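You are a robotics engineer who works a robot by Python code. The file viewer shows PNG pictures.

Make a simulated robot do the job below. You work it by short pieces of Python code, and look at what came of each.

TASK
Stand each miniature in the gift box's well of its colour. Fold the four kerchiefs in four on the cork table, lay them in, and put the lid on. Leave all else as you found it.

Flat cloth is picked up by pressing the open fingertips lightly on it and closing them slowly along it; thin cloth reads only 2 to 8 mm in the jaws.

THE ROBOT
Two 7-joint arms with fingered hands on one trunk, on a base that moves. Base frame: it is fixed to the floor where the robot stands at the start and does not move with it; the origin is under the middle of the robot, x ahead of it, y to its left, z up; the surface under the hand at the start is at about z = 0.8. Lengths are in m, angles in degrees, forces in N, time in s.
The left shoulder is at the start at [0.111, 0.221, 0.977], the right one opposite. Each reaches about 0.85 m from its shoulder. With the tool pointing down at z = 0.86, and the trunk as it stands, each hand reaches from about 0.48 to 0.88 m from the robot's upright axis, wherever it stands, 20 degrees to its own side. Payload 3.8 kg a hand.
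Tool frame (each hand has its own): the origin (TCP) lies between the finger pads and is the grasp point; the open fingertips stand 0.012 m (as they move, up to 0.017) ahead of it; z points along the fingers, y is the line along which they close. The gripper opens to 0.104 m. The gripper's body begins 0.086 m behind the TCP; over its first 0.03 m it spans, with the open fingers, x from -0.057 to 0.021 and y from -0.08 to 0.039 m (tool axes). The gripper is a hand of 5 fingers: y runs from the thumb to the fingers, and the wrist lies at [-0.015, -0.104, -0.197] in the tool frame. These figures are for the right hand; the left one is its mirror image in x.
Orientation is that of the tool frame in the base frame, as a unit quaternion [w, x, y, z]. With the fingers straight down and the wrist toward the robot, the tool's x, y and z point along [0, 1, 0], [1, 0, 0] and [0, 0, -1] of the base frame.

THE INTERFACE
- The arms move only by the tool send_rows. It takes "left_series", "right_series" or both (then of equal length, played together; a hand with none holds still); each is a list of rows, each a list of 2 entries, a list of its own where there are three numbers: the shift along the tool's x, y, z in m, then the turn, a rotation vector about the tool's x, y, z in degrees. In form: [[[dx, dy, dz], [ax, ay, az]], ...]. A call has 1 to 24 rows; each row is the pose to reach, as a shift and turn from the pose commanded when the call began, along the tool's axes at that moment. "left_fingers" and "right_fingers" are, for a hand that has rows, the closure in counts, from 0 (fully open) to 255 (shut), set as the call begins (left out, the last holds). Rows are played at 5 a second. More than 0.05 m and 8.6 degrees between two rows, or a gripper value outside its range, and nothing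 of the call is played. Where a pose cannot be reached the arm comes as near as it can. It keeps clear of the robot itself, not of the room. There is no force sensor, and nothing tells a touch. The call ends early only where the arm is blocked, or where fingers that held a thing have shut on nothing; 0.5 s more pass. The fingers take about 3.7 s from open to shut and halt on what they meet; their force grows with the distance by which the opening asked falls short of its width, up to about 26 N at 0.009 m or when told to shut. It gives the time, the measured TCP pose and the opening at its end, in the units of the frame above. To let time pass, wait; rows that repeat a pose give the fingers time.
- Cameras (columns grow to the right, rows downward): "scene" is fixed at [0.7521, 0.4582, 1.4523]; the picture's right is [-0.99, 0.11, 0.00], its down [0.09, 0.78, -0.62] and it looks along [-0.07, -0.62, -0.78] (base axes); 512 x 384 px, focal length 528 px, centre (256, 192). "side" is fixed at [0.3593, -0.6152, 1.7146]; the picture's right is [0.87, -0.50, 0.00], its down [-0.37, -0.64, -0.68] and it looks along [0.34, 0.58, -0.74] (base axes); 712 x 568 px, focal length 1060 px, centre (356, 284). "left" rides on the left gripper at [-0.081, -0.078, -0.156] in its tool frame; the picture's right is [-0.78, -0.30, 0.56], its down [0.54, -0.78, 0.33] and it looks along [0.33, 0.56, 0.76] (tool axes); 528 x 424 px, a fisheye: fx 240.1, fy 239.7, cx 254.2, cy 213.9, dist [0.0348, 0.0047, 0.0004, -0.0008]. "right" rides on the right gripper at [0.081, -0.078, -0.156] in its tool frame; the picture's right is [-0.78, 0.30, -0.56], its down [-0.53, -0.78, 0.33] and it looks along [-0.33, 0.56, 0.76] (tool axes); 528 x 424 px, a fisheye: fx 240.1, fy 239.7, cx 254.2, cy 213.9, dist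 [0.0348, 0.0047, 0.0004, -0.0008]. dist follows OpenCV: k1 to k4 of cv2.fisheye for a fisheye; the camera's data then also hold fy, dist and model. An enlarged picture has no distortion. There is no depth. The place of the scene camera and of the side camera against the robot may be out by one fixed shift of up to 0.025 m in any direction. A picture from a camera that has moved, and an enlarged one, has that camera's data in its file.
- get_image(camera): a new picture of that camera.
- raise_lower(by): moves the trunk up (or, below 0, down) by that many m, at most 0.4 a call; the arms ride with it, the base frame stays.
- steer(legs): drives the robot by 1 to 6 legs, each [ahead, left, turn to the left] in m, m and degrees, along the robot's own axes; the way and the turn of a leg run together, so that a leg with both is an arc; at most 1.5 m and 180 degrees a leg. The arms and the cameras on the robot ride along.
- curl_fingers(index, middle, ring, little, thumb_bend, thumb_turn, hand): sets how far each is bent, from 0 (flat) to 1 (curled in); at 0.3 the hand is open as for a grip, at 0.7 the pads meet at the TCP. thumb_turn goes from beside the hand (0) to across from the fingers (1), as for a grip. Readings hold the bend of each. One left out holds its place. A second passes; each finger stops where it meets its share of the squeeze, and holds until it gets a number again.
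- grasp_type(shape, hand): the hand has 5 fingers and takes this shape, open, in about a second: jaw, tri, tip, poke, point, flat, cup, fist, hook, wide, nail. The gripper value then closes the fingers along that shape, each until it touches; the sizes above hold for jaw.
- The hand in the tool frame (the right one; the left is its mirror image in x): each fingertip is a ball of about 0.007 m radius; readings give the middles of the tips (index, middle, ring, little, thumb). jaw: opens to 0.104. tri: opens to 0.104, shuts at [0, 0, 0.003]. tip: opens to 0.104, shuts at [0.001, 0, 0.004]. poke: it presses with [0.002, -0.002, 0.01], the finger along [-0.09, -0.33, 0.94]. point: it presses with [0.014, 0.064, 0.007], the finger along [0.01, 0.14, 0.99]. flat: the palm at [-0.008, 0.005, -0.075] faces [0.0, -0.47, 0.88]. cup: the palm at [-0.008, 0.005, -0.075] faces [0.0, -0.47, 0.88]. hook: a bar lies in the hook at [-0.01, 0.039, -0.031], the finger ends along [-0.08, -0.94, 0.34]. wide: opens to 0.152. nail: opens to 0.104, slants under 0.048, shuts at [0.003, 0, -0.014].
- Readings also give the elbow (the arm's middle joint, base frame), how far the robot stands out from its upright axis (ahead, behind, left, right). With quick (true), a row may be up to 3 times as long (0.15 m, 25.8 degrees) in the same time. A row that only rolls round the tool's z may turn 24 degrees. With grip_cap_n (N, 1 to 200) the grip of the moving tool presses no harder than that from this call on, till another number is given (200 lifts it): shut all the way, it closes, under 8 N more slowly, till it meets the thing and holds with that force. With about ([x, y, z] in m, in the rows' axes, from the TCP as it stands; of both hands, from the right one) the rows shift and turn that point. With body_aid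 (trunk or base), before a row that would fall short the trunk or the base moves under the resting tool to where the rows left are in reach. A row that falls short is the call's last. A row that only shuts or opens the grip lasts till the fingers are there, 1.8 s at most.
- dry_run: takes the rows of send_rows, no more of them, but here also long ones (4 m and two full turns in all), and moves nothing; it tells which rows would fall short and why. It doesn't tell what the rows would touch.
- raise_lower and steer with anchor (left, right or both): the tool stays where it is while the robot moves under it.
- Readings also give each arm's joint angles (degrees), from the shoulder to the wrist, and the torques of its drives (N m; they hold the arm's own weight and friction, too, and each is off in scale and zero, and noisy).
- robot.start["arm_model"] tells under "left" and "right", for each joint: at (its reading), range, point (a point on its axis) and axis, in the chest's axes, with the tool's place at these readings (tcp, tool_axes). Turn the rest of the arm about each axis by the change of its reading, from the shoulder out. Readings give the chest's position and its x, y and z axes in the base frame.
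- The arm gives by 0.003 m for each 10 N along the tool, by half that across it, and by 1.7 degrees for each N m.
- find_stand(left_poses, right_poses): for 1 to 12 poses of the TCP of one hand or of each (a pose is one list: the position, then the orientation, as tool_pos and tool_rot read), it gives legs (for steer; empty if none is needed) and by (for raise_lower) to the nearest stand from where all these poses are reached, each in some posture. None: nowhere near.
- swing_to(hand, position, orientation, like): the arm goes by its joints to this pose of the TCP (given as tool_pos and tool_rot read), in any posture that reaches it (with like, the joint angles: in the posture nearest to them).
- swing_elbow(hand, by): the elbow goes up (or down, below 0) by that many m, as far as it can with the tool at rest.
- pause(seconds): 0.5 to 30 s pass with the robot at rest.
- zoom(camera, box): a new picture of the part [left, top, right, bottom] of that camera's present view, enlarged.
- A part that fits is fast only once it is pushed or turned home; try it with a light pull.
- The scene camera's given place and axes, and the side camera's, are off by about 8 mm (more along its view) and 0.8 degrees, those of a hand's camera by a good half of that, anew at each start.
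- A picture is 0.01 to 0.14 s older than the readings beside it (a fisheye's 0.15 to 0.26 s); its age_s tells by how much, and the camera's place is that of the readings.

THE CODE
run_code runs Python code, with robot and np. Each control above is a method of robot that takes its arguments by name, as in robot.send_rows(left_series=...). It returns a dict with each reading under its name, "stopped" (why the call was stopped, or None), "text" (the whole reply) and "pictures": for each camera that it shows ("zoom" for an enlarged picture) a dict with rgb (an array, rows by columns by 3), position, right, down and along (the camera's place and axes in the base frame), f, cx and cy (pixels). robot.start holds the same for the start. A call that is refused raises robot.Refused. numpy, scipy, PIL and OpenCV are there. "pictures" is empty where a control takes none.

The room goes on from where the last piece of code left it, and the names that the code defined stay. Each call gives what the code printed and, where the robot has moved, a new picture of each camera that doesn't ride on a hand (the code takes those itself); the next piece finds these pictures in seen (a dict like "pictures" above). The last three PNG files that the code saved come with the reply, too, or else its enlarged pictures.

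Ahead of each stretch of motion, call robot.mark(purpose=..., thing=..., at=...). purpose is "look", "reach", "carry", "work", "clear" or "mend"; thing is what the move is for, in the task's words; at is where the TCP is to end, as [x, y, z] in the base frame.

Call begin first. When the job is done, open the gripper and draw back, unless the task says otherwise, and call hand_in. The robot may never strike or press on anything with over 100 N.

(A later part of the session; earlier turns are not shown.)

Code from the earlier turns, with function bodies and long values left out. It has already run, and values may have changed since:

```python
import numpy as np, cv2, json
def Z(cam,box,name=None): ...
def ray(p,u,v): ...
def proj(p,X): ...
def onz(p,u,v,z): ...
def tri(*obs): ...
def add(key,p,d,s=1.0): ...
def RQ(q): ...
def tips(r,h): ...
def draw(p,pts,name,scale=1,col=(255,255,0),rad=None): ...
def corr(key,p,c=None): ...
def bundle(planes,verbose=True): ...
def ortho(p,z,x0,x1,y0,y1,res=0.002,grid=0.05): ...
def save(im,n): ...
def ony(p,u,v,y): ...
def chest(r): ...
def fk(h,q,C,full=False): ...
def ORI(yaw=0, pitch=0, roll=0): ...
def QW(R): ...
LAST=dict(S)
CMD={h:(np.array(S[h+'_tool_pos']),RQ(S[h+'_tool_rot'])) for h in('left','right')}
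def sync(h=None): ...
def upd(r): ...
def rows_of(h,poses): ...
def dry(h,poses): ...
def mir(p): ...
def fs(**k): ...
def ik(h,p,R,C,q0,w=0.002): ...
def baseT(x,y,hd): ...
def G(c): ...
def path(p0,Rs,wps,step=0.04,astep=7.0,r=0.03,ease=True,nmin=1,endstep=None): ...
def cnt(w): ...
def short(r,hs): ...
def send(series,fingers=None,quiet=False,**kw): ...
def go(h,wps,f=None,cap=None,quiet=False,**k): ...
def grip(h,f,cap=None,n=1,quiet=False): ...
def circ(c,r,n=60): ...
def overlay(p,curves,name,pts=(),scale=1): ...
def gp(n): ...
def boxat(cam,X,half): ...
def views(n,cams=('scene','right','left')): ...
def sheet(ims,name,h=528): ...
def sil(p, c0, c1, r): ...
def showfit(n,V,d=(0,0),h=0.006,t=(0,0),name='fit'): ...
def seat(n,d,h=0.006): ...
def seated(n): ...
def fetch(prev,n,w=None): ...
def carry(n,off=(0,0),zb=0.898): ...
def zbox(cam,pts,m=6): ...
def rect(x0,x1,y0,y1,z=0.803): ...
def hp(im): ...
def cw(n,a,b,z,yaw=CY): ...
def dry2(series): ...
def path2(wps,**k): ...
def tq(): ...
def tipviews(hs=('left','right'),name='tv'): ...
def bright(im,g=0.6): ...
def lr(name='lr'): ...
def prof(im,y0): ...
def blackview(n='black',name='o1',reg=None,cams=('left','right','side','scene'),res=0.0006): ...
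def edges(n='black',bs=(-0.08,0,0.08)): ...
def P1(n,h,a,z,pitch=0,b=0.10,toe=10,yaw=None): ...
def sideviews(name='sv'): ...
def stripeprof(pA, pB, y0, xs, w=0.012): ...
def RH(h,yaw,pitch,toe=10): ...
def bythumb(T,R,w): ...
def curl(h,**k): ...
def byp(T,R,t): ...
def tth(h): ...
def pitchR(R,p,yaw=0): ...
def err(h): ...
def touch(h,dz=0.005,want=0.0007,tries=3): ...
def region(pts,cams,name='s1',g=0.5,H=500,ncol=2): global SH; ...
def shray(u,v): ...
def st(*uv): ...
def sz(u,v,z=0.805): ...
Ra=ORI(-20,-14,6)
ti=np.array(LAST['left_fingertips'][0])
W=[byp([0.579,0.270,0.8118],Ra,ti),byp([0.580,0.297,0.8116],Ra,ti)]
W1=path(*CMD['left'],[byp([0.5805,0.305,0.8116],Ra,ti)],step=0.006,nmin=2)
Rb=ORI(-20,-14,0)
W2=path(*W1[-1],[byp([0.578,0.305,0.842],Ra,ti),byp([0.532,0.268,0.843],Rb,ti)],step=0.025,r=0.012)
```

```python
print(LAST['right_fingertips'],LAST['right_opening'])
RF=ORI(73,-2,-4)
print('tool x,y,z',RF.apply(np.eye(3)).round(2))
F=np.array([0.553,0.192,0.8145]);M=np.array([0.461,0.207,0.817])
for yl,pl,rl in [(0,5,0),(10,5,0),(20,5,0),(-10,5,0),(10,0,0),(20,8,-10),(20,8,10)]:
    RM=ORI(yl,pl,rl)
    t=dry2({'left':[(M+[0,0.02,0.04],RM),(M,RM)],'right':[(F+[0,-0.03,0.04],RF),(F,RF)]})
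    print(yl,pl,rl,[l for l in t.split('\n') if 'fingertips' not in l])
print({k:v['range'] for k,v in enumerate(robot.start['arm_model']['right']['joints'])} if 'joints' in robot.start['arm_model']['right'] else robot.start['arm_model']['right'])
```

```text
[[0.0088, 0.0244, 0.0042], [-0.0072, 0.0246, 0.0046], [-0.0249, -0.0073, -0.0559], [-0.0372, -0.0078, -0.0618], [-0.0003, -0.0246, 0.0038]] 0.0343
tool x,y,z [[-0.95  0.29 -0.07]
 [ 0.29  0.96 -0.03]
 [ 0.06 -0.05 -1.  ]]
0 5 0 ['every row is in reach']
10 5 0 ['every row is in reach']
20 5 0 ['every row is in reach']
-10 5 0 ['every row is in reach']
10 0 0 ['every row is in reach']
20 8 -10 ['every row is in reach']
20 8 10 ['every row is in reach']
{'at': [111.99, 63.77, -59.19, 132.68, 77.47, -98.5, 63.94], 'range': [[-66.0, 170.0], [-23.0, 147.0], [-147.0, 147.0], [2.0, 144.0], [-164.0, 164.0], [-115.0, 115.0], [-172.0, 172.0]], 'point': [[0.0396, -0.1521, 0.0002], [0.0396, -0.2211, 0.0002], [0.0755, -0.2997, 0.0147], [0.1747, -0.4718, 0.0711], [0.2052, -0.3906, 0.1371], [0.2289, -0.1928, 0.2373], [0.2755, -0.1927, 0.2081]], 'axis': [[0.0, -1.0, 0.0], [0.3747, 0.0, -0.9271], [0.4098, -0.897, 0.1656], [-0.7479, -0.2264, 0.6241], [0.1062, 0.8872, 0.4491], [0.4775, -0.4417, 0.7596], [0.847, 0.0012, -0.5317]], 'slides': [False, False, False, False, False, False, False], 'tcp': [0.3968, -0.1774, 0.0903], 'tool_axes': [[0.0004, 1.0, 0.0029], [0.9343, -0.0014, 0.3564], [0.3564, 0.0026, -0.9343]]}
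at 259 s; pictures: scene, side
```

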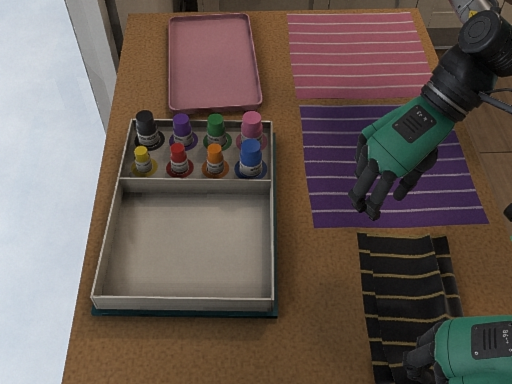

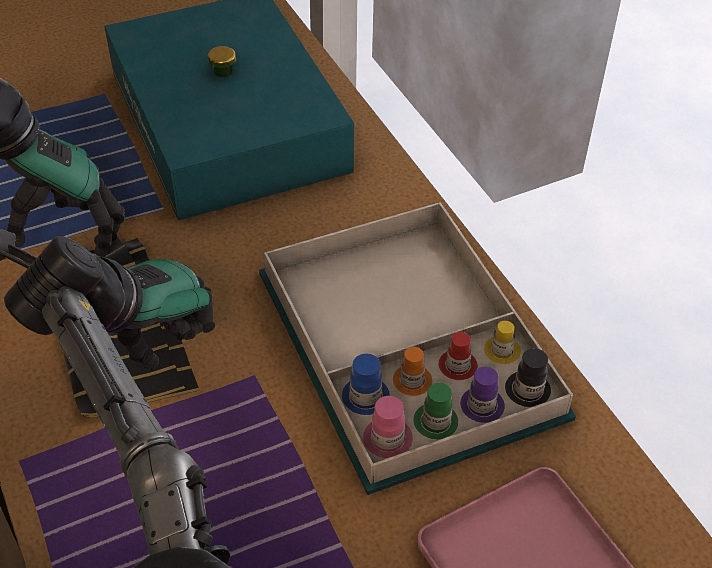

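```python
RF=ORI(73,-2,3)
for M_,RM in [(F+[-0.02,0,0],ORI(0,5,0)),(F+[-0.05,0,0],ORI(40,0,0)),(M,ORI(45,0,0))]:
    t=dry2({'left':[(M_+[0,0.02,0.04],RM),(M_,RM)],'right':[(F+[0,-0.03,0.04],RF),(F,RF)]})
    print([l for l in t.split('\n') if 'fingertips' not in l])
# crude sphere model of a hand (right; tool frame)
def hs(h,w=0.02):
    S=[]
    for x in (0.009,-0.008):
        S+= [((x,w/2+0.007,0.004),0.008),((x+0.002,w/2+0.025,-0.02),0.010),((x+0.003,w/2*0.7+0.038,-0.045),0.011),((x+0.003,0.036+w/6,-0.07),0.012),((x+0.003,0.025,-0.095),0.014)]
    for x in (-0.026,-0.042):
        S+= [((x,-0.007,-0.058),0.009),((x,0.015,-0.05),0.011),((x,0.03,-0.07),0.012),((x,0.022,-0.095),0.014)]
    S+= [((0,-w/2-0.007,0.004),0.008),((0,-w/2-0.026,-0.018),0.011),((0,-w/2*0.6-0.042,-0.045),0.013),((0,-0.05,-0.08),0.022),((-0.005,-0.055,-0.11),0.026)]
    for x in (-0.003,-0.034):
        S+= [((x,0.0,-0.105),0.024),((x,-0.028,-0.125),0.025)]
    S+= [((-0.016,-0.055,-0.145),0.036),((-0.015,-0.08,-0.172),0.038),((-0.015,-0.104,-0.197),0.045),((0.085,-0.085,-0.165),0.026),((0.05,-0.095,-0.18),0.015)]
    P=np.array([s[0] for s in S]);r=np.array([s[1] for s in S])
    if h=='left': P=P*[-1,1,1]
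    return P,r
def gap(PL,PR,wl=0.02,wr=0.02):
    a,ra=hs('left',wl);b,rb=hs('right',wr);a=PL[0]+PL[1].apply(a);b=PR[0]+PR[1].apply(b)
    D=np.linalg.norm(a[:,None]-b[None],axis=2)-ra[:,None]-rb[None];i,j=np.unravel_index(D.argmin(),D.shape)
    return round(D.min()*1000),int(i),int(j)
print(len(hs('left')[1]))
Fc=F+RF.apply([0,-0.022,0])
for yl,pl,rl in [(0,5,0),(10,5,0),(20,5,0),(-10,5,0),(-20,5,0),(10,12,0),(20,15,0),(0,10,0),(0,5,10),(0,5,-10)]:
    print(yl,pl,rl,gap((M,ORI(yl,pl,rl)),(Fc,RF),0.04,0.0),gap((M,ORI(yl,pl,rl)),(F,RF),0.04,0.05))
```

```text
['every row is in reach']
['every row is in reach']
['every row is in reach']
32
0 5 0 (19, 7, 2) (34, 3, 21)
10 5 0 (18, 2, 2) (34, 3, 23)
20 5 0 (8, 30, 30) (24, 30, 30)
-10 5 0 (19, 7, 2) (30, 2, 21)
-20 5 0 (21, 6, 1) (28, 2, 21)
10 12 0 (24, 1, 1) (39, 7, 3)
20 15 0 (27, 2, 3) (40, 2, 4)
0 10 0 (24, 7, 2) (35, 2, 21)
0 5 10 (19, 7, 2) (26, 3, 21)
0 5 -10 (19, 7, 2) (34, 7, 3)
at 259 s; pictures: scene, side
```

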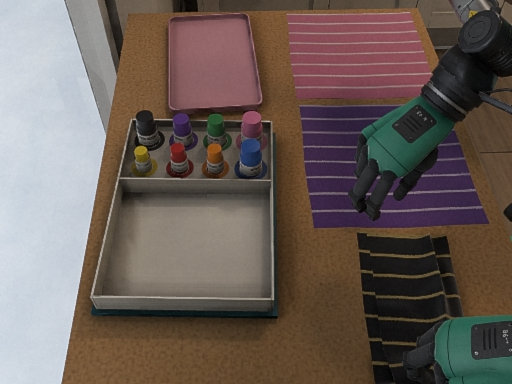

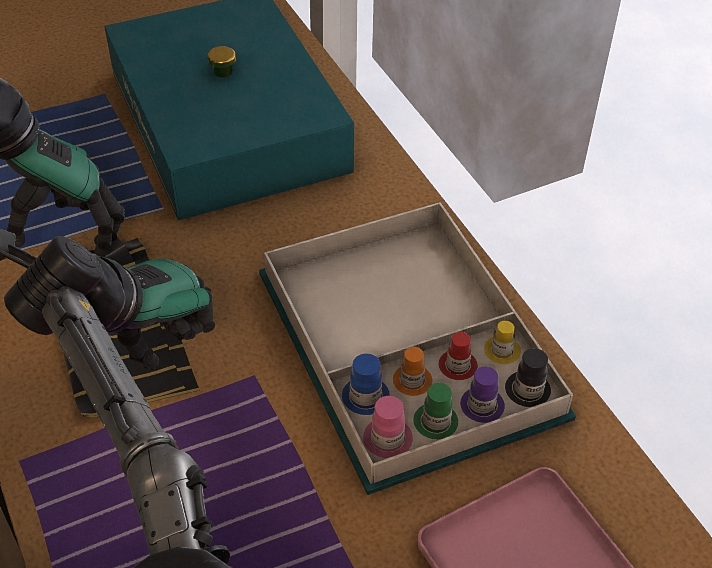

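```python
RM=ORI(3,6,0)
F=np.array([0.554,0.192,0.8145])
ser=path2({'left':[(np.array([0.455,0.26,0.865]),ORI(-5,0,0)),(M+[-0.004,0.008,0.036],RM)],'right':[(F+[0.004,-0.02,0.045],ORI(65,-2,3)),(F+[0,0,0.007],RF)]},step=0.025,astep=7,r=0.02)
print([gap(a,b,0.05,0.046)[0] for a,b in zip(ser['left'],ser['right'])])
robot.mark(purpose='reach',thing='black kerchief',at=F.round(3).tolist())
send(ser,{'left':cnt(0.04),'right':cnt(0.046)})
print(np.round(tips(LAST,'right')[[0,1,4]],4));print(np.round(tips(LAST,'left')[[0,1,4]],4))
region(rect(0.52,0.59,0.145,0.24,0.812),('left','right','side','scene'),'s1',0.45)
```

```text
[52, 42, 36, 36, 40, 42, 35, 28, 25]
t=261.5 stopped=None
 left: pos [0.4565, 0.2154, 0.8521] err_mm [-0.5  0.4 -0.9] rot_err [-0.2  0.3 -0.1] open 0.0386 q [97.5, 49.3, -65.3, 134.0, 54.6, -88.7, 63.8]
 right: pos [0.553, 0.1923, 0.8209] err_mm [-1.   0.3 -0.6] rot_err [0.2 0.  0.3] open 0.0445 q [120.8, 31.8, -95.9, 94.0, 97.5, -53.5, 7.0] left joints allow a turn about the tool's z of: [210.0, -110.0] right joints allow a turn about the tool's z of: [160.0, -90.0]
[[0.5532 0.2234 0.8162]
 [0.5688 0.2189 0.8147]
 [0.5441 0.1628 0.8193]]
[[0.4842 0.2078 0.8511]
 [0.483  0.2251 0.8504]
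 [0.4294 0.2137 0.8456]]
at 262 s; pictures: scene, side, s1.png
```

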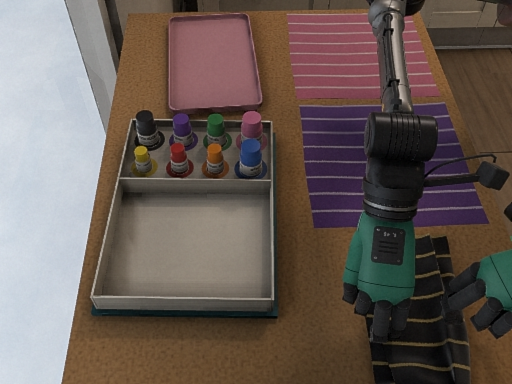

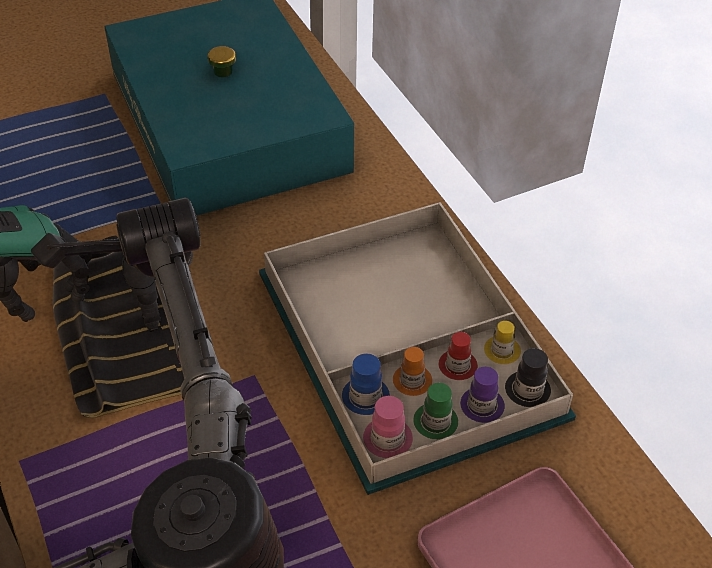

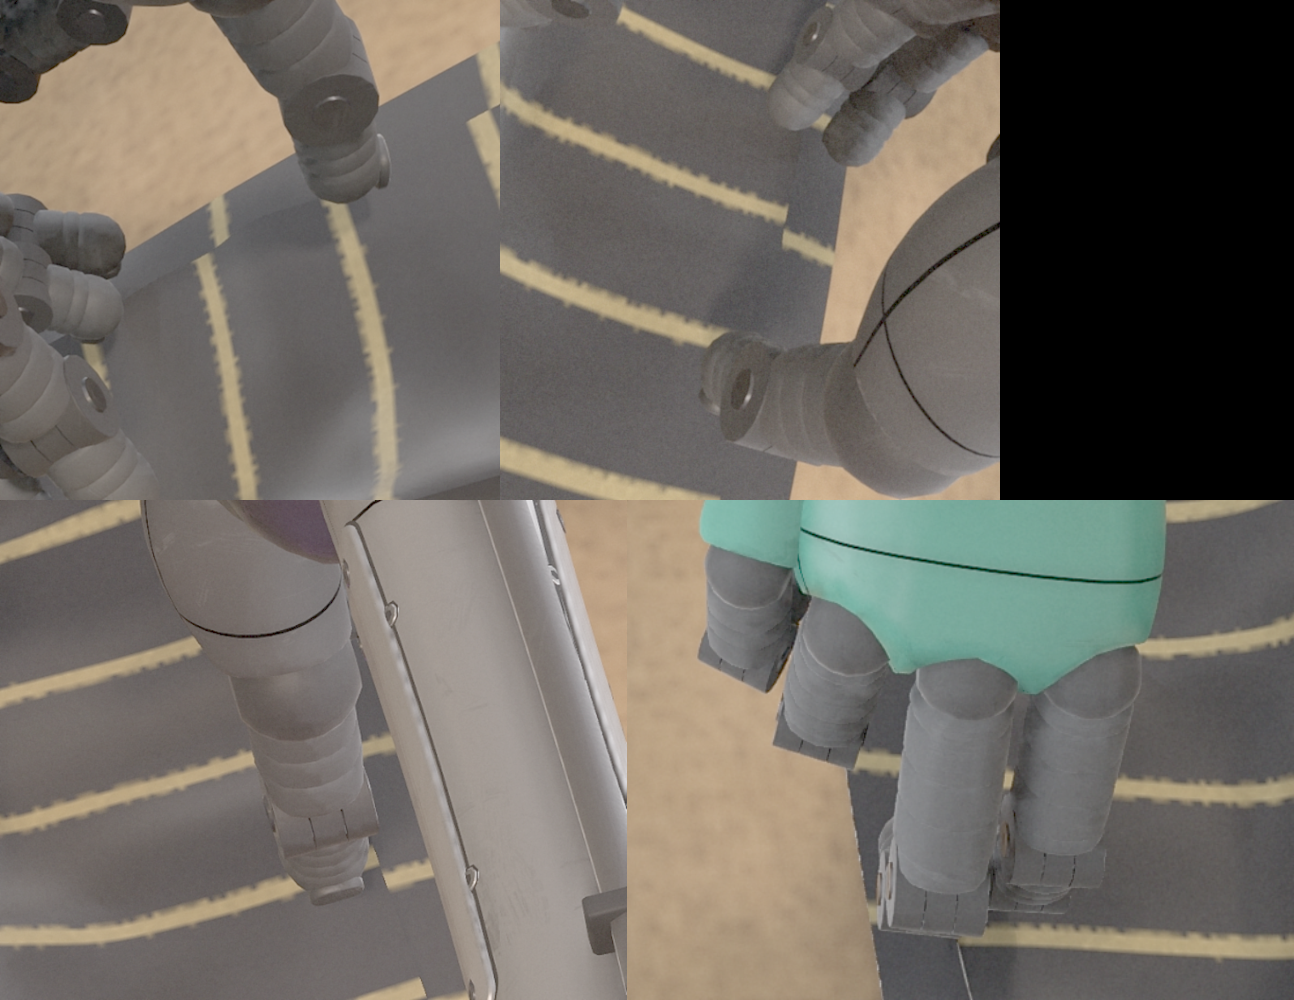

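```python
print('lower edge',sz(846,172),sz(833,262),'top edge',sz(787,208,0.807),sz(795,140,0.807))
print('middle seen',sz(849,139,0.8147),'index',sz(799,102,0.8162),'thumb',sz(735,368,0.8193))
robot.mark(purpose='reach',thing='black kerchief',at=F.round(3).tolist())
CMD['right']=(CMD['right'][0]+[0.001,0,0],CMD['right'][1])
zF=touch('right',0.0052,0.0006)
print(zF)
```

```text
lower edge [0.5755 0.2154 0.805 ] [0.5733 0.1926 0.805 ] top edge [0.5588 0.2021 0.807 ] [0.5594 0.2191 0.807 ]
middle seen [0.5698 0.2197 0.8147] index [0.5547 0.2245 0.8162] thumb [0.5437 0.1641 0.8193]
right z cmd 0.8163 meas 0.8156 press mm -0.1 tips z [0.811  0.8095 0.8139] tq [15.16, 0.47, 9.49]
right z cmd 0.8151 meas 0.8152 press mm 0.7 tips z [0.8106 0.8091 0.8135] tq [14.35, 0.82, 8.67]
0.8152
at 263 s; pictures: scene, side
```

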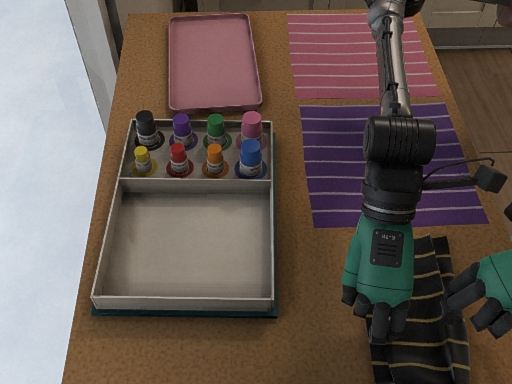

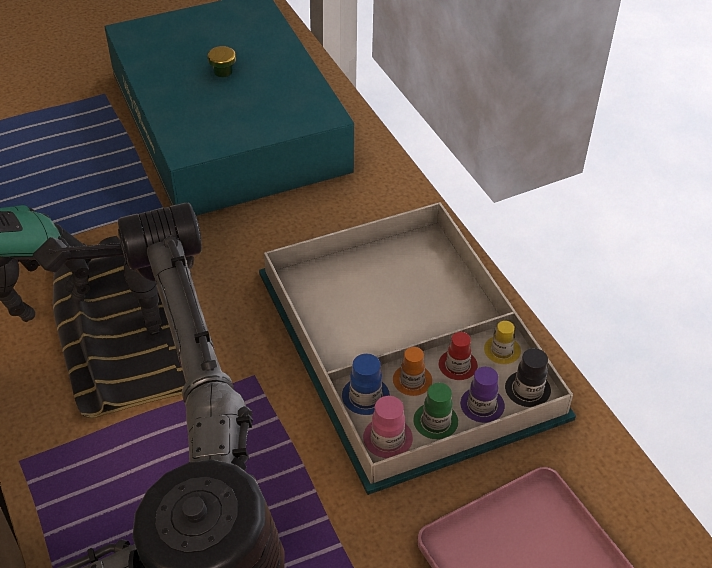

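```python
p0,R_=CMD['right'];dy=R_.apply([0,-1,0]);dy[2]=0;dy/=np.linalg.norm(dy)
robot.mark(purpose='work',thing='black kerchief',at=(p0+dy*0.022).round(3).tolist())
rows=[(p0+dy*0.012*k/5+[0,0,-0.0004*k/5],R_) for k in range(1,6)]
send({'right':rows},{'right':cnt(0.020)},grip_cap_n=9)
print(np.round(tips(LAST,'right')[[0,1,4]],4))
region(rect(0.52,0.59,0.145,0.24,0.812),('left','right','side','scene'),'s1',0.45)
```

```text
t=264.0 stopped=None
 right: pos [0.5503, 0.1801, 0.8141] err_mm [-1.2 -0.4 -0.6] rot_err [-0.1  0.1  0. ] open 0.016 q [120.3, 34.1, -96.2, 96.7, 96.5, -53.3, 7.6] right joints allow a turn about the tool's z of: [170.0, -100.0]
[[0.5463 0.1949 0.811 ]
 [0.5629 0.1909 0.8109]
 [0.5459 0.1698 0.8128]]
at 264 s; pictures: scene, side, s1.png
```

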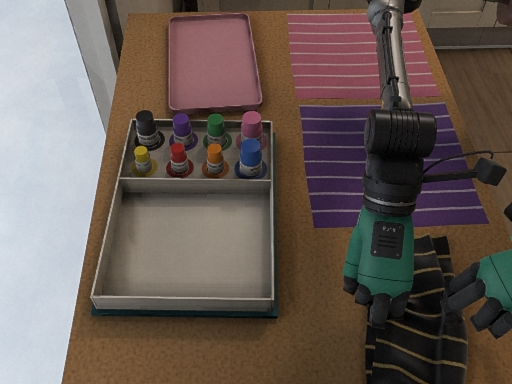

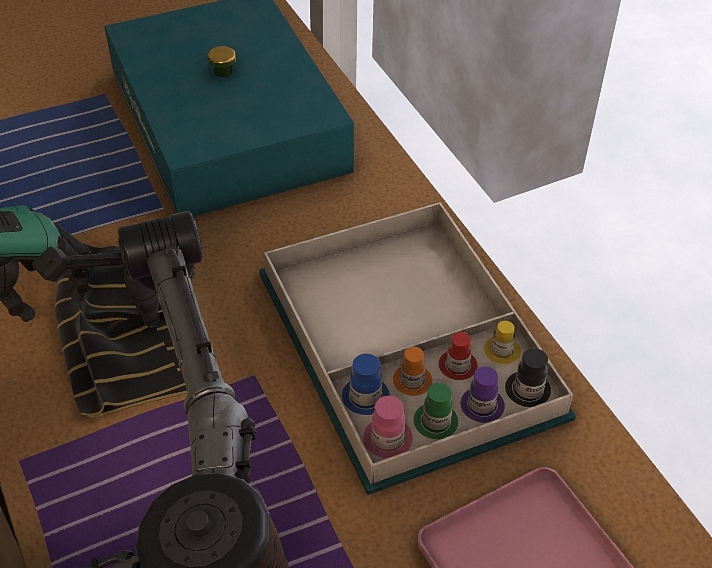

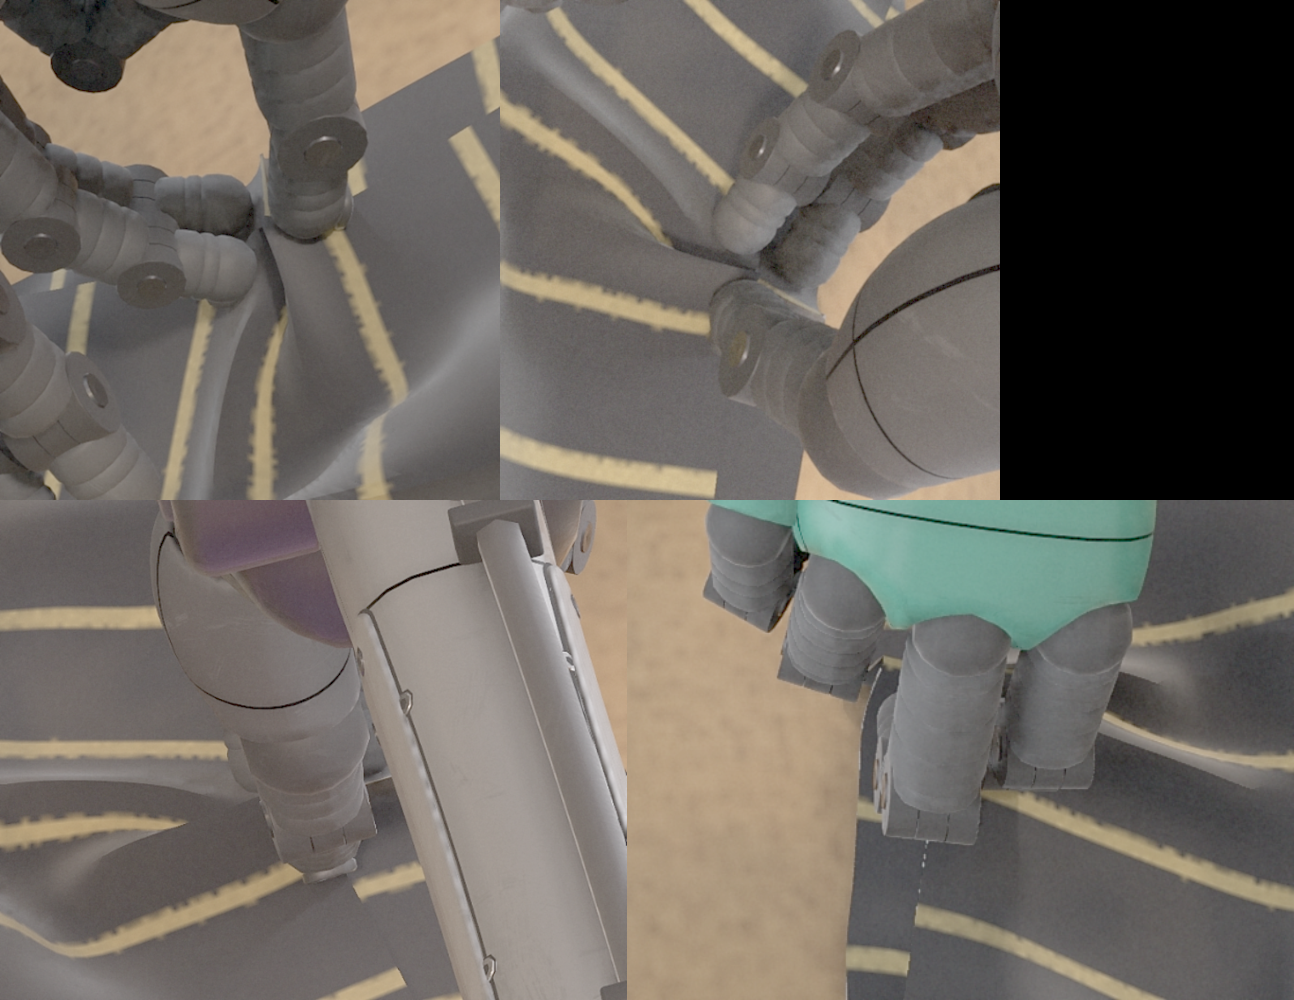

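```python
p0,R_=CMD['right']
rows=[(p0+dy*0.006*k/3+[0.0003*k,0,0],R_) for k in range(1,4)]
send({'right':rows+[rows[-1]]*2},{'right':255},grip_cap_n=9)
print(np.round(tips(LAST,'right')[[0,1,4]],4))
region(rect(0.52,0.59,0.145,0.22,0.812),('left','right'),'s1',0.45)
region(rect(0.43,0.52,0.16,0.25,0.815),('left','right','side','scene'),'s2',0.45)
```

```text
t=265.6 stopped=None
 right: pos [0.5492, 0.1748, 0.815] err_mm [-1.4  0.   0.3] rot_err [ 0.  -0.1  0.1] open 0.0 q [120.4, 35.2, -96.0, 97.7, 96.4, -53.5, 7.5] right joints allow a turn about the tool's z of: [170.0, -100.0]
[[0.5409 0.1788 0.8112]
 [0.5575 0.1732 0.8115]
 [0.5488 0.1676 0.8113]]
at 266 s; pictures: scene, side, s1.png, s2.png
```

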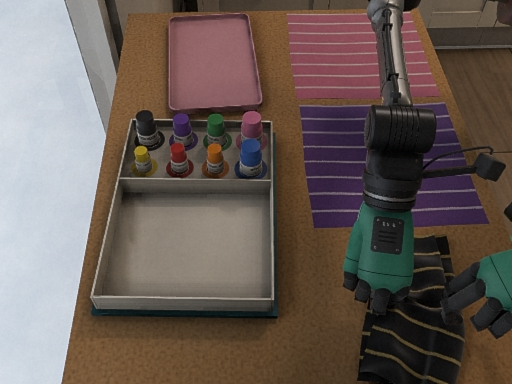

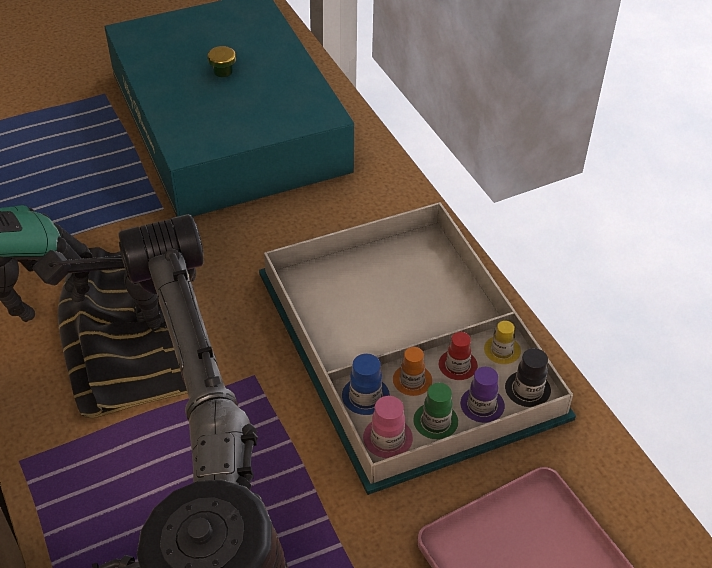

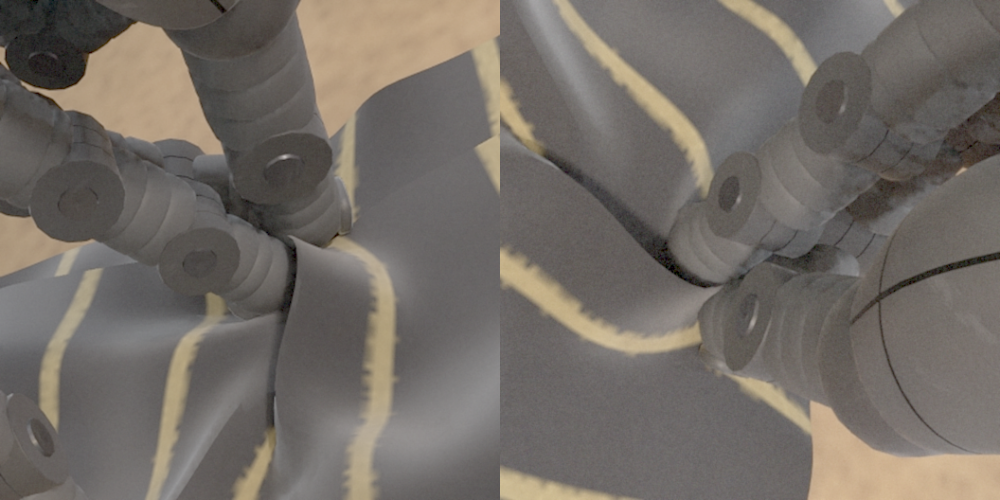

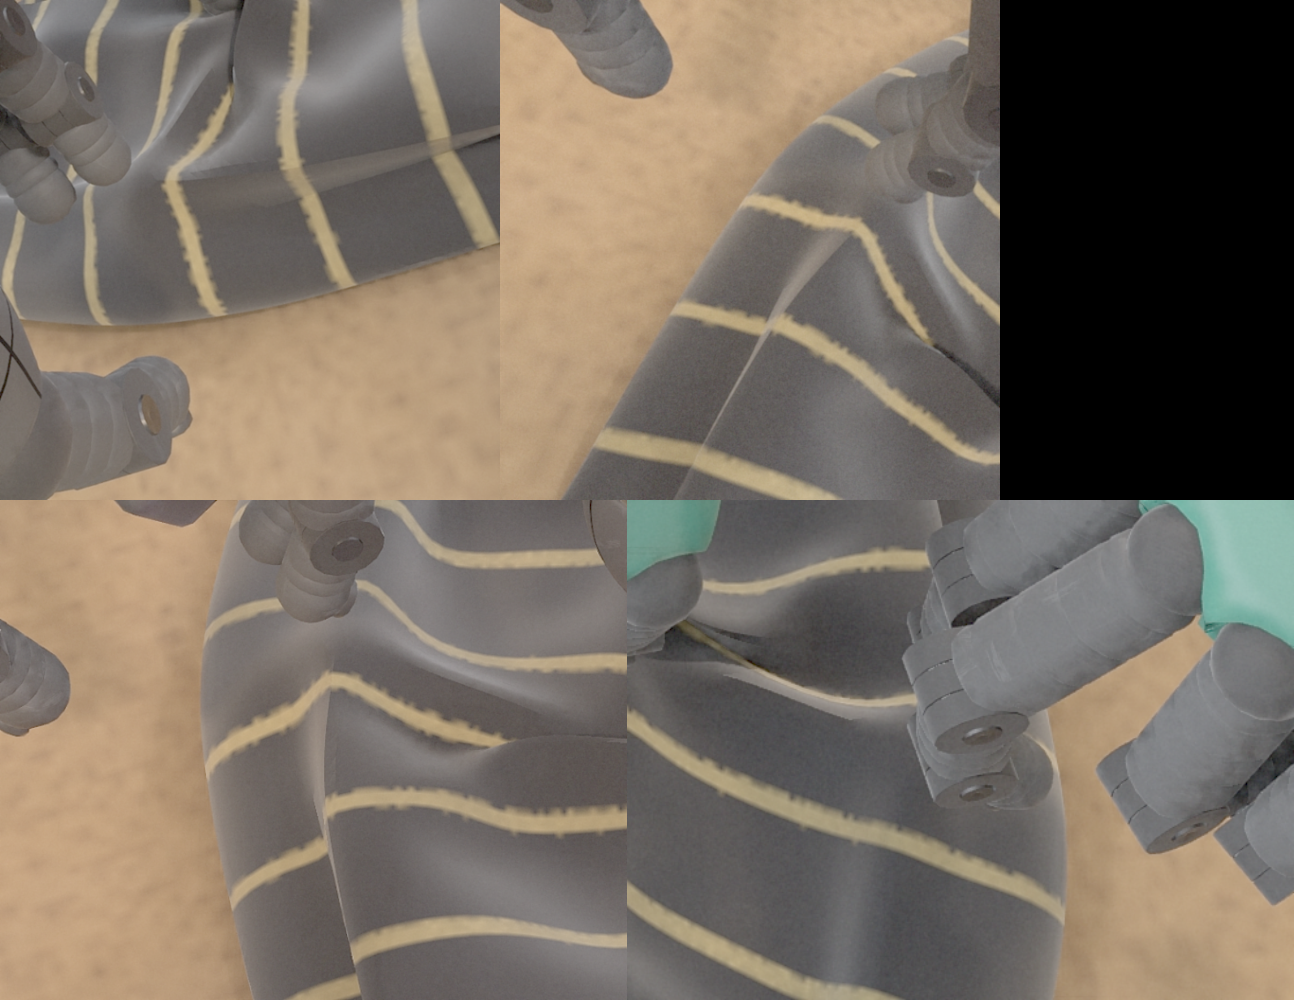

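```python
print('s4 peak',st((170,184),(857,222),(332,679)))
print('s4 outer',st((219,315),(744,201),(211,766)))
print('s5 peak',st((290,163),(778,322),(327,806)))
print('s5 outer',st((346,286),(674,309),(233,900)))
print('s3 outer',st((103,323),(820,120),(207,640)))
print('s4 foot',st((231,92),(930,343),(500,742)))
```

```text
s4 peak (array([0.4805, 0.2034, 0.8333]), [np.float64(1.3), np.float64(2.5), np.float64(1.2)])
s4 outer (array([0.4555, 0.2105, 0.8137]), [np.float64(1.7), np.float64(1.9), np.float64(0.7)])
s5 peak (array([0.4698, 0.1752, 0.8319]), [np.float64(1.4), np.float64(2.3), np.float64(1.2)])
s5 outer (array([0.449 , 0.1803, 0.8101]), [np.float64(1.4), np.float64(1.8), np.float64(0.5)])
s3 outer (array([0.4661, 0.24  , 0.8163]), [np.float64(1.2), np.float64(1.8), np.float64(0.6)])
s4 foot (array([0.5062, 0.1855, 0.8182]), [np.float64(1.0), np.float64(1.5), np.float64(0.7)])
at 266 s; pictures: none, as the robot has not moved
```

```python
RM=ORI(0,4,0);M=np.array([0.464,0.204,0.8185])
ser=path(*CMD['left'],[(M+[0,0,0.022],RM),(M,RM)],step=0.016,r=0.008)
print([gap(a,CMD['right'],0.04,0)[0] for a in ser])
robot.mark(purpose='reach',thing='black kerchief',at=M.round(3).tolist())
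send({'left':ser})
print(np.round(tips(LAST,'left')[[0,1,4]],4))
send({'left':[(M+[-0.001*k,0,0],RM) for k in range(1,4)]+[(M+[-0.003,0,0],RM)]*4},{'left':255},grip_cap_n=9)
print(np.round(tips(LAST,'left')[[0,1,4]],4))
region(rect(0.43,0.58,0.15,0.25,0.815),('left','right','side','scene'),'s2',0.45)
```

```text
[21, 19, 20, 20]
t=267.1 stopped=None
 left: pos [0.4637, 0.2039, 0.8177] err_mm [-0.3 -0.1 -0.8] rot_err [-0.2  0.2  0.2] open 0.0386 q [95.3, 47.9, -69.2, 132.0, 51.9, -84.7, 62.4] left joints allow a turn about the tool's z of: [190.0, -110.0]
[[0.4909 0.195  0.8158]
 [0.4906 0.2123 0.8151]
 [0.4363 0.2035 0.8121]]
t=269.1 stopped=None
 left: pos [0.4606, 0.204, 0.8181] err_mm [-0.4  0.  -0.4] rot_err [-0.2  0.1  0.2] open 0.0 q [95.2, 48.4, -69.1, 132.7, 51.8, -84.8, 62.6] left joints allow a turn about the tool's z of: [190.0, -110.0]
[[0.4635 0.194  0.8149]
 [0.4655 0.2122 0.8131]
 [0.4525 0.2039 0.8121]]
at 270 s; pictures: scene, side, s2.png
```

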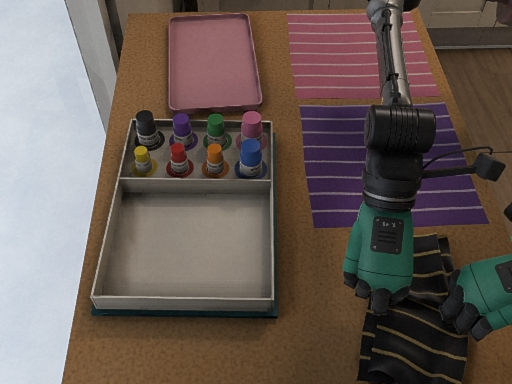

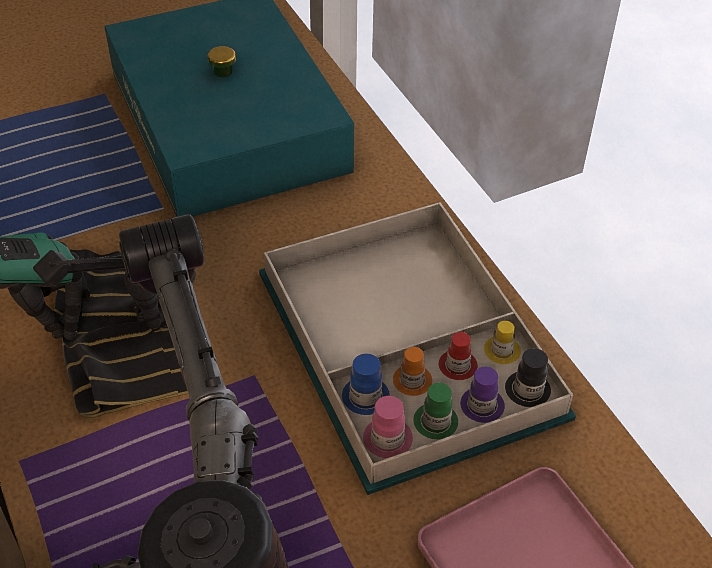

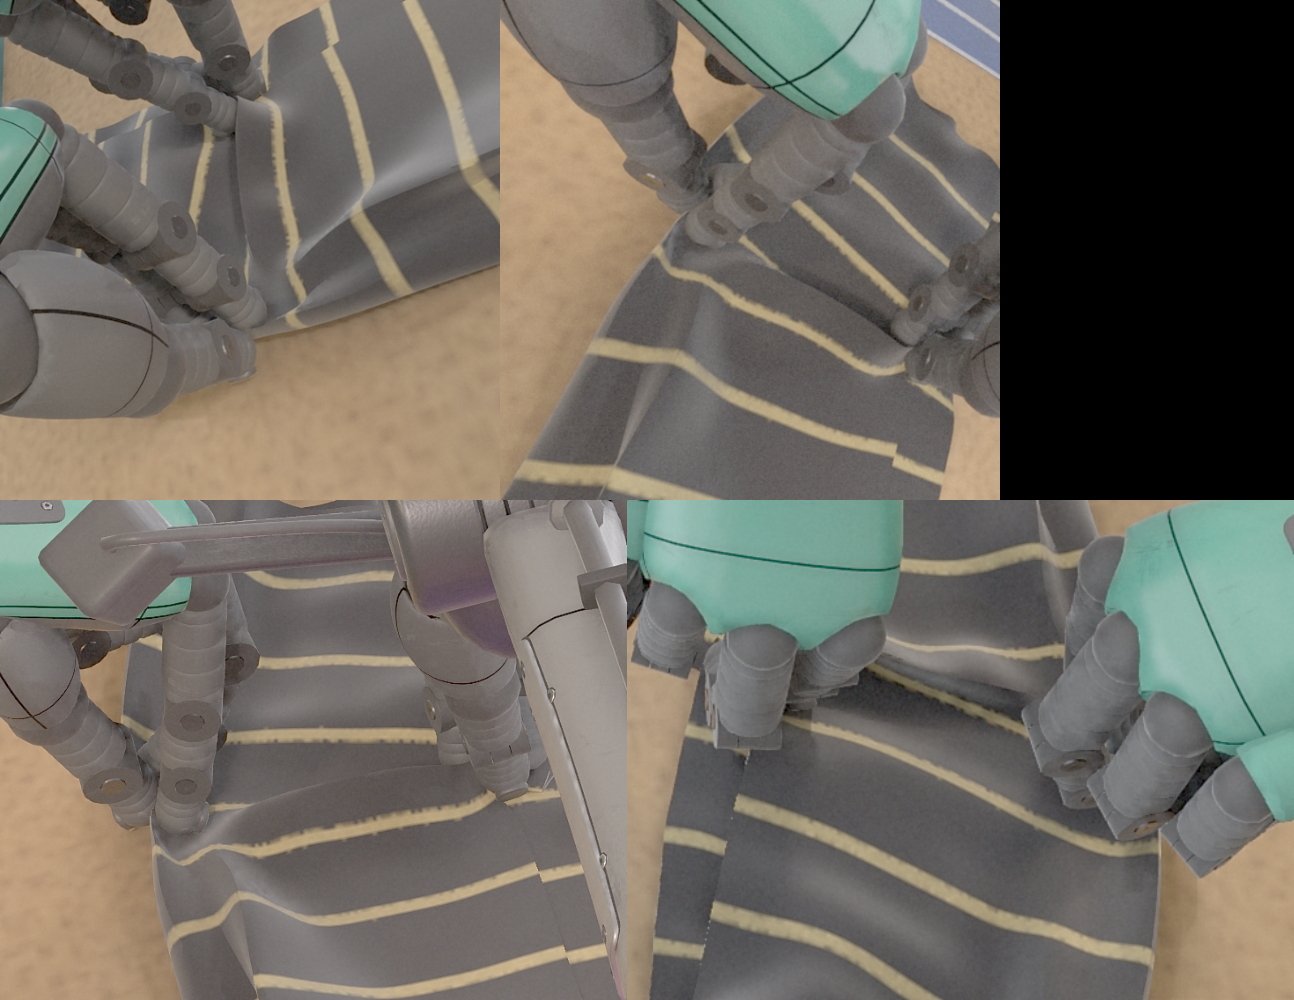

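```python
robot.mark(purpose='work',thing='black kerchief',at=[0.55,0.19,0.94])
ser=path2({'left':[(np.array([0.461,0.207,0.874]),RM)],'right':[(np.array([0.553,0.190,0.864]),ORI(76,0,5))]},step=0.014)
print([gap(a,b,0,0)[0] for a,b in zip(ser['left'],ser['right'])])
send(ser,{'left':255,'right':255},grip_cap_n=16)
region([[x,y,z] for x in (0.44,0.59) for y in (0.08,0.31) for z in (0.805,0.87)],('left','right','side','scene'),'s2',0.45)
```

```text
[36, 37, 38, 38, 39, 39]
t=271.2 stopped=None
 left: pos [0.461, 0.207, 0.8729] err_mm [ 0.   0.  -1.1] rot_err [-0.2  0.2  0.2] open 0.0 q [100.3, 46.5, -63.4, 130.5, 60.2, -89.9, 60.3]
 right: pos [0.5514, 0.1897, 0.8629] err_mm [-1.6 -0.3 -1.1] rot_err [ 0.2 -0.3 -0. ] open 0.0 q [122.1, 33.1, -91.7, 92.8, 103.6, -56.8, 1.6] left joints allow a turn about the tool's z of: [200.0, -120.0] right joints allow a turn about the tool's z of: [160.0, -90.0]
at 273 s; pictures: scene, side, s2.png
```

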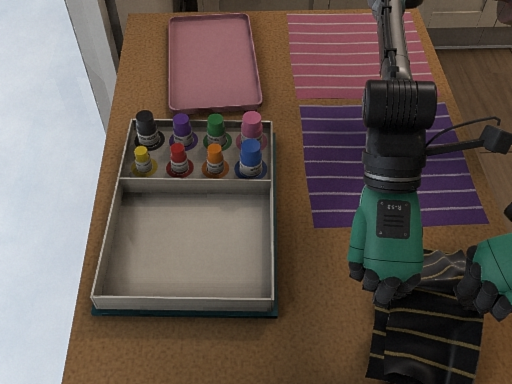

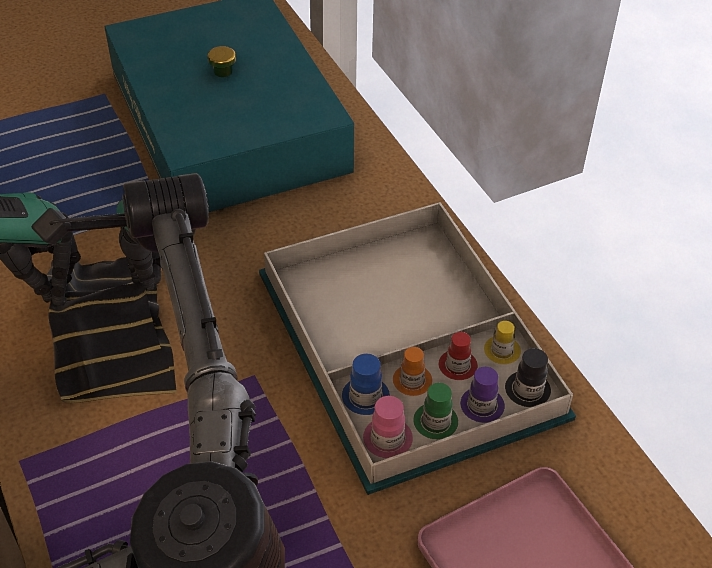

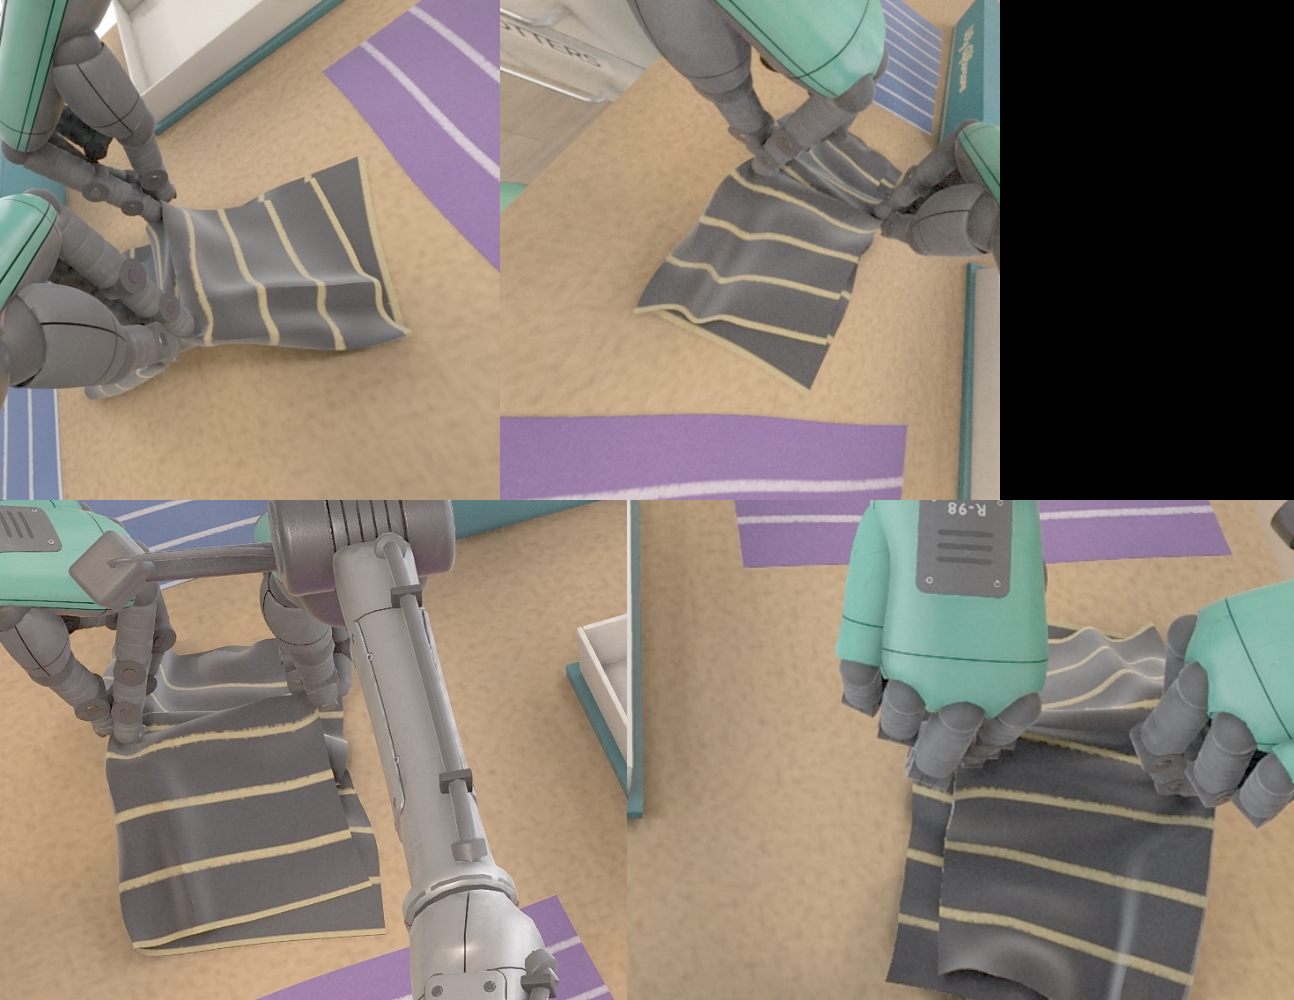

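```python
region([[x,y,z] for x in (0.53,0.59) for y in (0.11,0.26) for z in (0.805,0.875)],('left','right','side','scene'),'s2',0.45)
```

```text
at 274 s; pictures: s2.png
```

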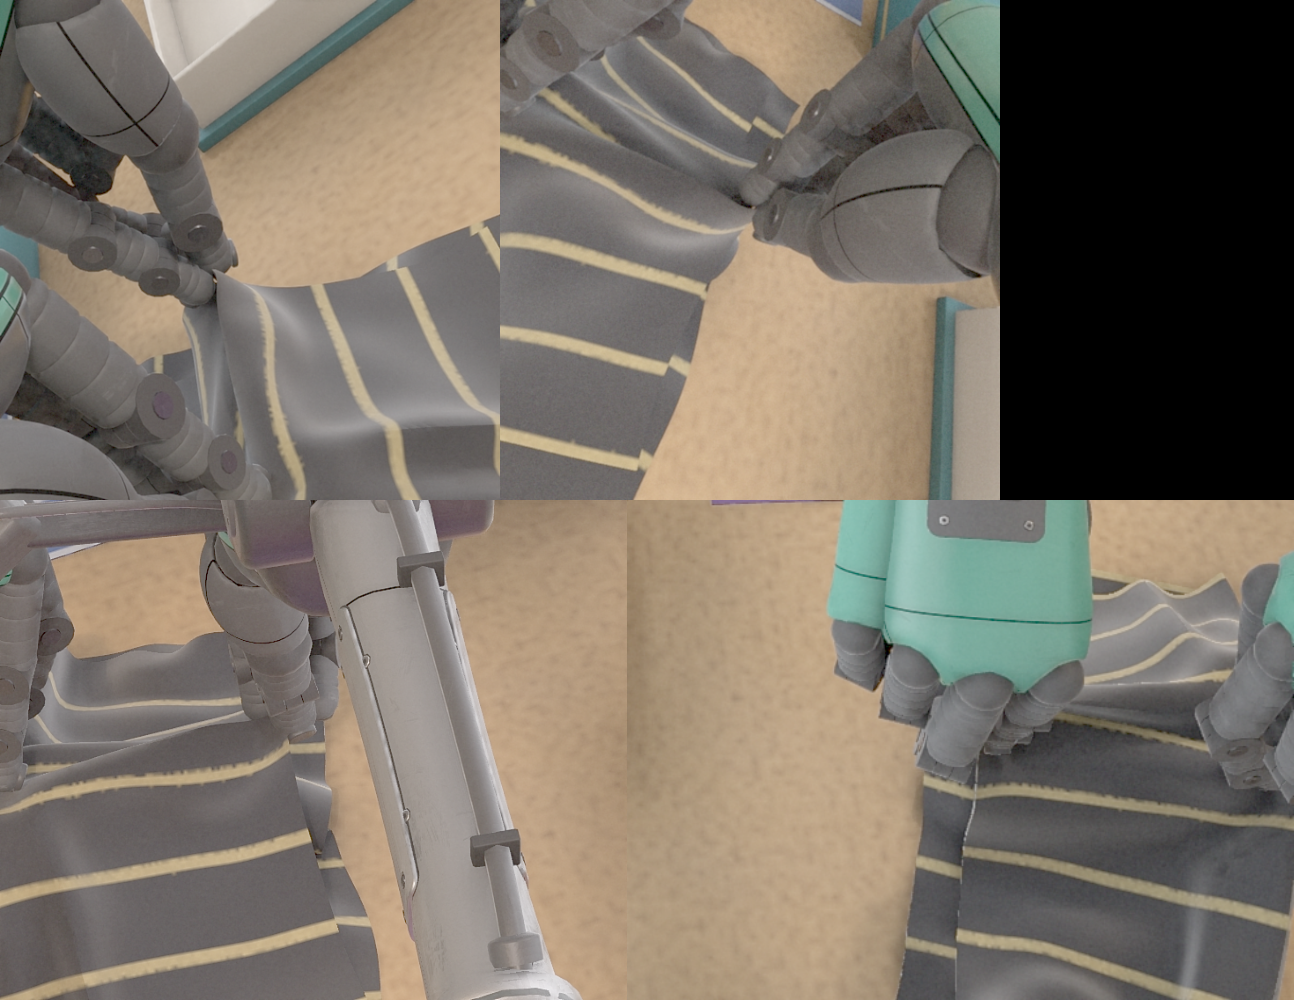

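```python
print('low a',st((688,370),(368,923)),st((652,462),(380,995)))
print('low b',st((707,290),(344,863)))
print('top',st((706,292),(307,833)),st((666,371),(336,927)))
print('lip',st((740,238),(331,790)))
for s in [(922,776),(917,862),(906,943)]: print('left half',s,st(s,(325,748)),st(s,(783,135)),sz(*s))
print('top left',st((978,791),(756,166)),st((965,855),(751,129)))
```

```text
low a (array([0.5546, 0.1375, 0.8005]), [np.float64(0.2), np.float64(0.2)]) (array([0.546 , 0.1067, 0.8012]), [np.float64(0.4), np.float64(0.4)])
low b (array([0.5588, 0.1691, 0.7968]), [np.float64(0.3), np.float64(0.3)])
top (array([0.5471, 0.1634, 0.825 ]), [np.float64(0.5), np.float64(0.5)]) (array([0.5434, 0.136 , 0.8067]), [np.float64(0.3), np.float64(0.3)])
lip (array([0.565 , 0.1906, 0.8101]), [np.float64(0.5), np.float64(0.5)])
left half (922, 776) (array([0.5668, 0.1913, 0.8293]), [np.float64(1.3), np.float64(1.3)]) (array([0.5667, 0.2123, 0.8578]), [np.float64(13.0), np.float64(13.0)]) [0.5608 0.1799 0.805 ]
left half (917, 862) (array([0.5711, 0.2129, 0.8062]), [np.float64(0.0), np.float64(0.0)]) (array([0.574 , 0.2287, 0.8345]), [np.float64(6.8), np.float64(6.8)]) [0.5707 0.2124 0.805 ]
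left half (906, 943) (array([0.5764, 0.2334, 0.7837]), [np.float64(0.2), np.float64(0.2)]) (array([0.5822, 0.2445, 0.8115]), [np.float64(1.7), np.float64(1.7)]) [0.5818 0.241  0.805 ]
top left (array([0.5536, 0.2079, 0.8466]), [np.float64(2.4), np.float64(2.4)]) (array([0.5576, 0.2271, 0.8344]), [np.float64(5.8), np.float64(5.8)])
at 274 s; pictures: none, as the robot has not moved
```

```python
robot.mark(purpose='mend',thing='black kerchief',at=[0.555,0.19,0.815])
RF=ORI(77,0,3)
ser=path2({'left':[(np.array([0.463,0.204,0.821]),RM)],'right':[(np.array([0.549,0.189,0.827]),RF)]},step=0.014)
print([gap(a,b,0,0.04)[0] for a,b in zip(ser['left'],ser['right'])])
send(ser)
p0=CMD['right'][0]
send({'right':[(p0+np.array([0.007,0,0.001])*k/6,RF) for k in (0,0,1,2,4,6,6)]},{'right':cnt(0.044)})
print(np.round(tips(LAST,'right')[[0,1,4]],4))
region([[x,y,z] for x in (0.52,0.59) for y in (0.13,0.25) for z in (0.805,0.83)],('left','right','side','scene'),'s2',0.45)
```

```text
[38, 37, 36, 36, 36, 35]
t=276.0 stopped=None
 left: pos [0.4628, 0.2041, 0.8203] err_mm [-0.2  0.1 -0.7] rot_err [-0.2  0.1  0.2] open 0.0 q [95.5, 48.0, -68.9, 132.1, 52.2, -84.9, 62.3]
 right: pos [0.5474, 0.1892, 0.8262] err_mm [-1.6  0.2 -0.8] rot_err [0.1 0.2 0. ] open 0.0 q [119.3, 33.8, -93.5, 95.6, 99.0, -53.4, 2.2] left joints allow a turn about the tool's z of: [180.0, -110.0] right joints allow a turn about the tool's z of: [170.0, -100.0]
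t=278.5 stopped=None
 right: pos [0.5541, 0.1886, 0.8274] err_mm [-1.9 -0.4 -0.6] rot_err [0.2 0.3 0.1] open 0.0425 q [119.0, 33.5, -93.0, 94.0, 99.7, -53.9, 0.7] right joints allow a turn about the tool's z of: [170.0, -90.0]
[[0.5516 0.2193 0.8243]
 [0.5698 0.2144 0.8227]
 [0.5468 0.1592 0.8249]]
at 279 s; pictures: scene, side, s2.png
```

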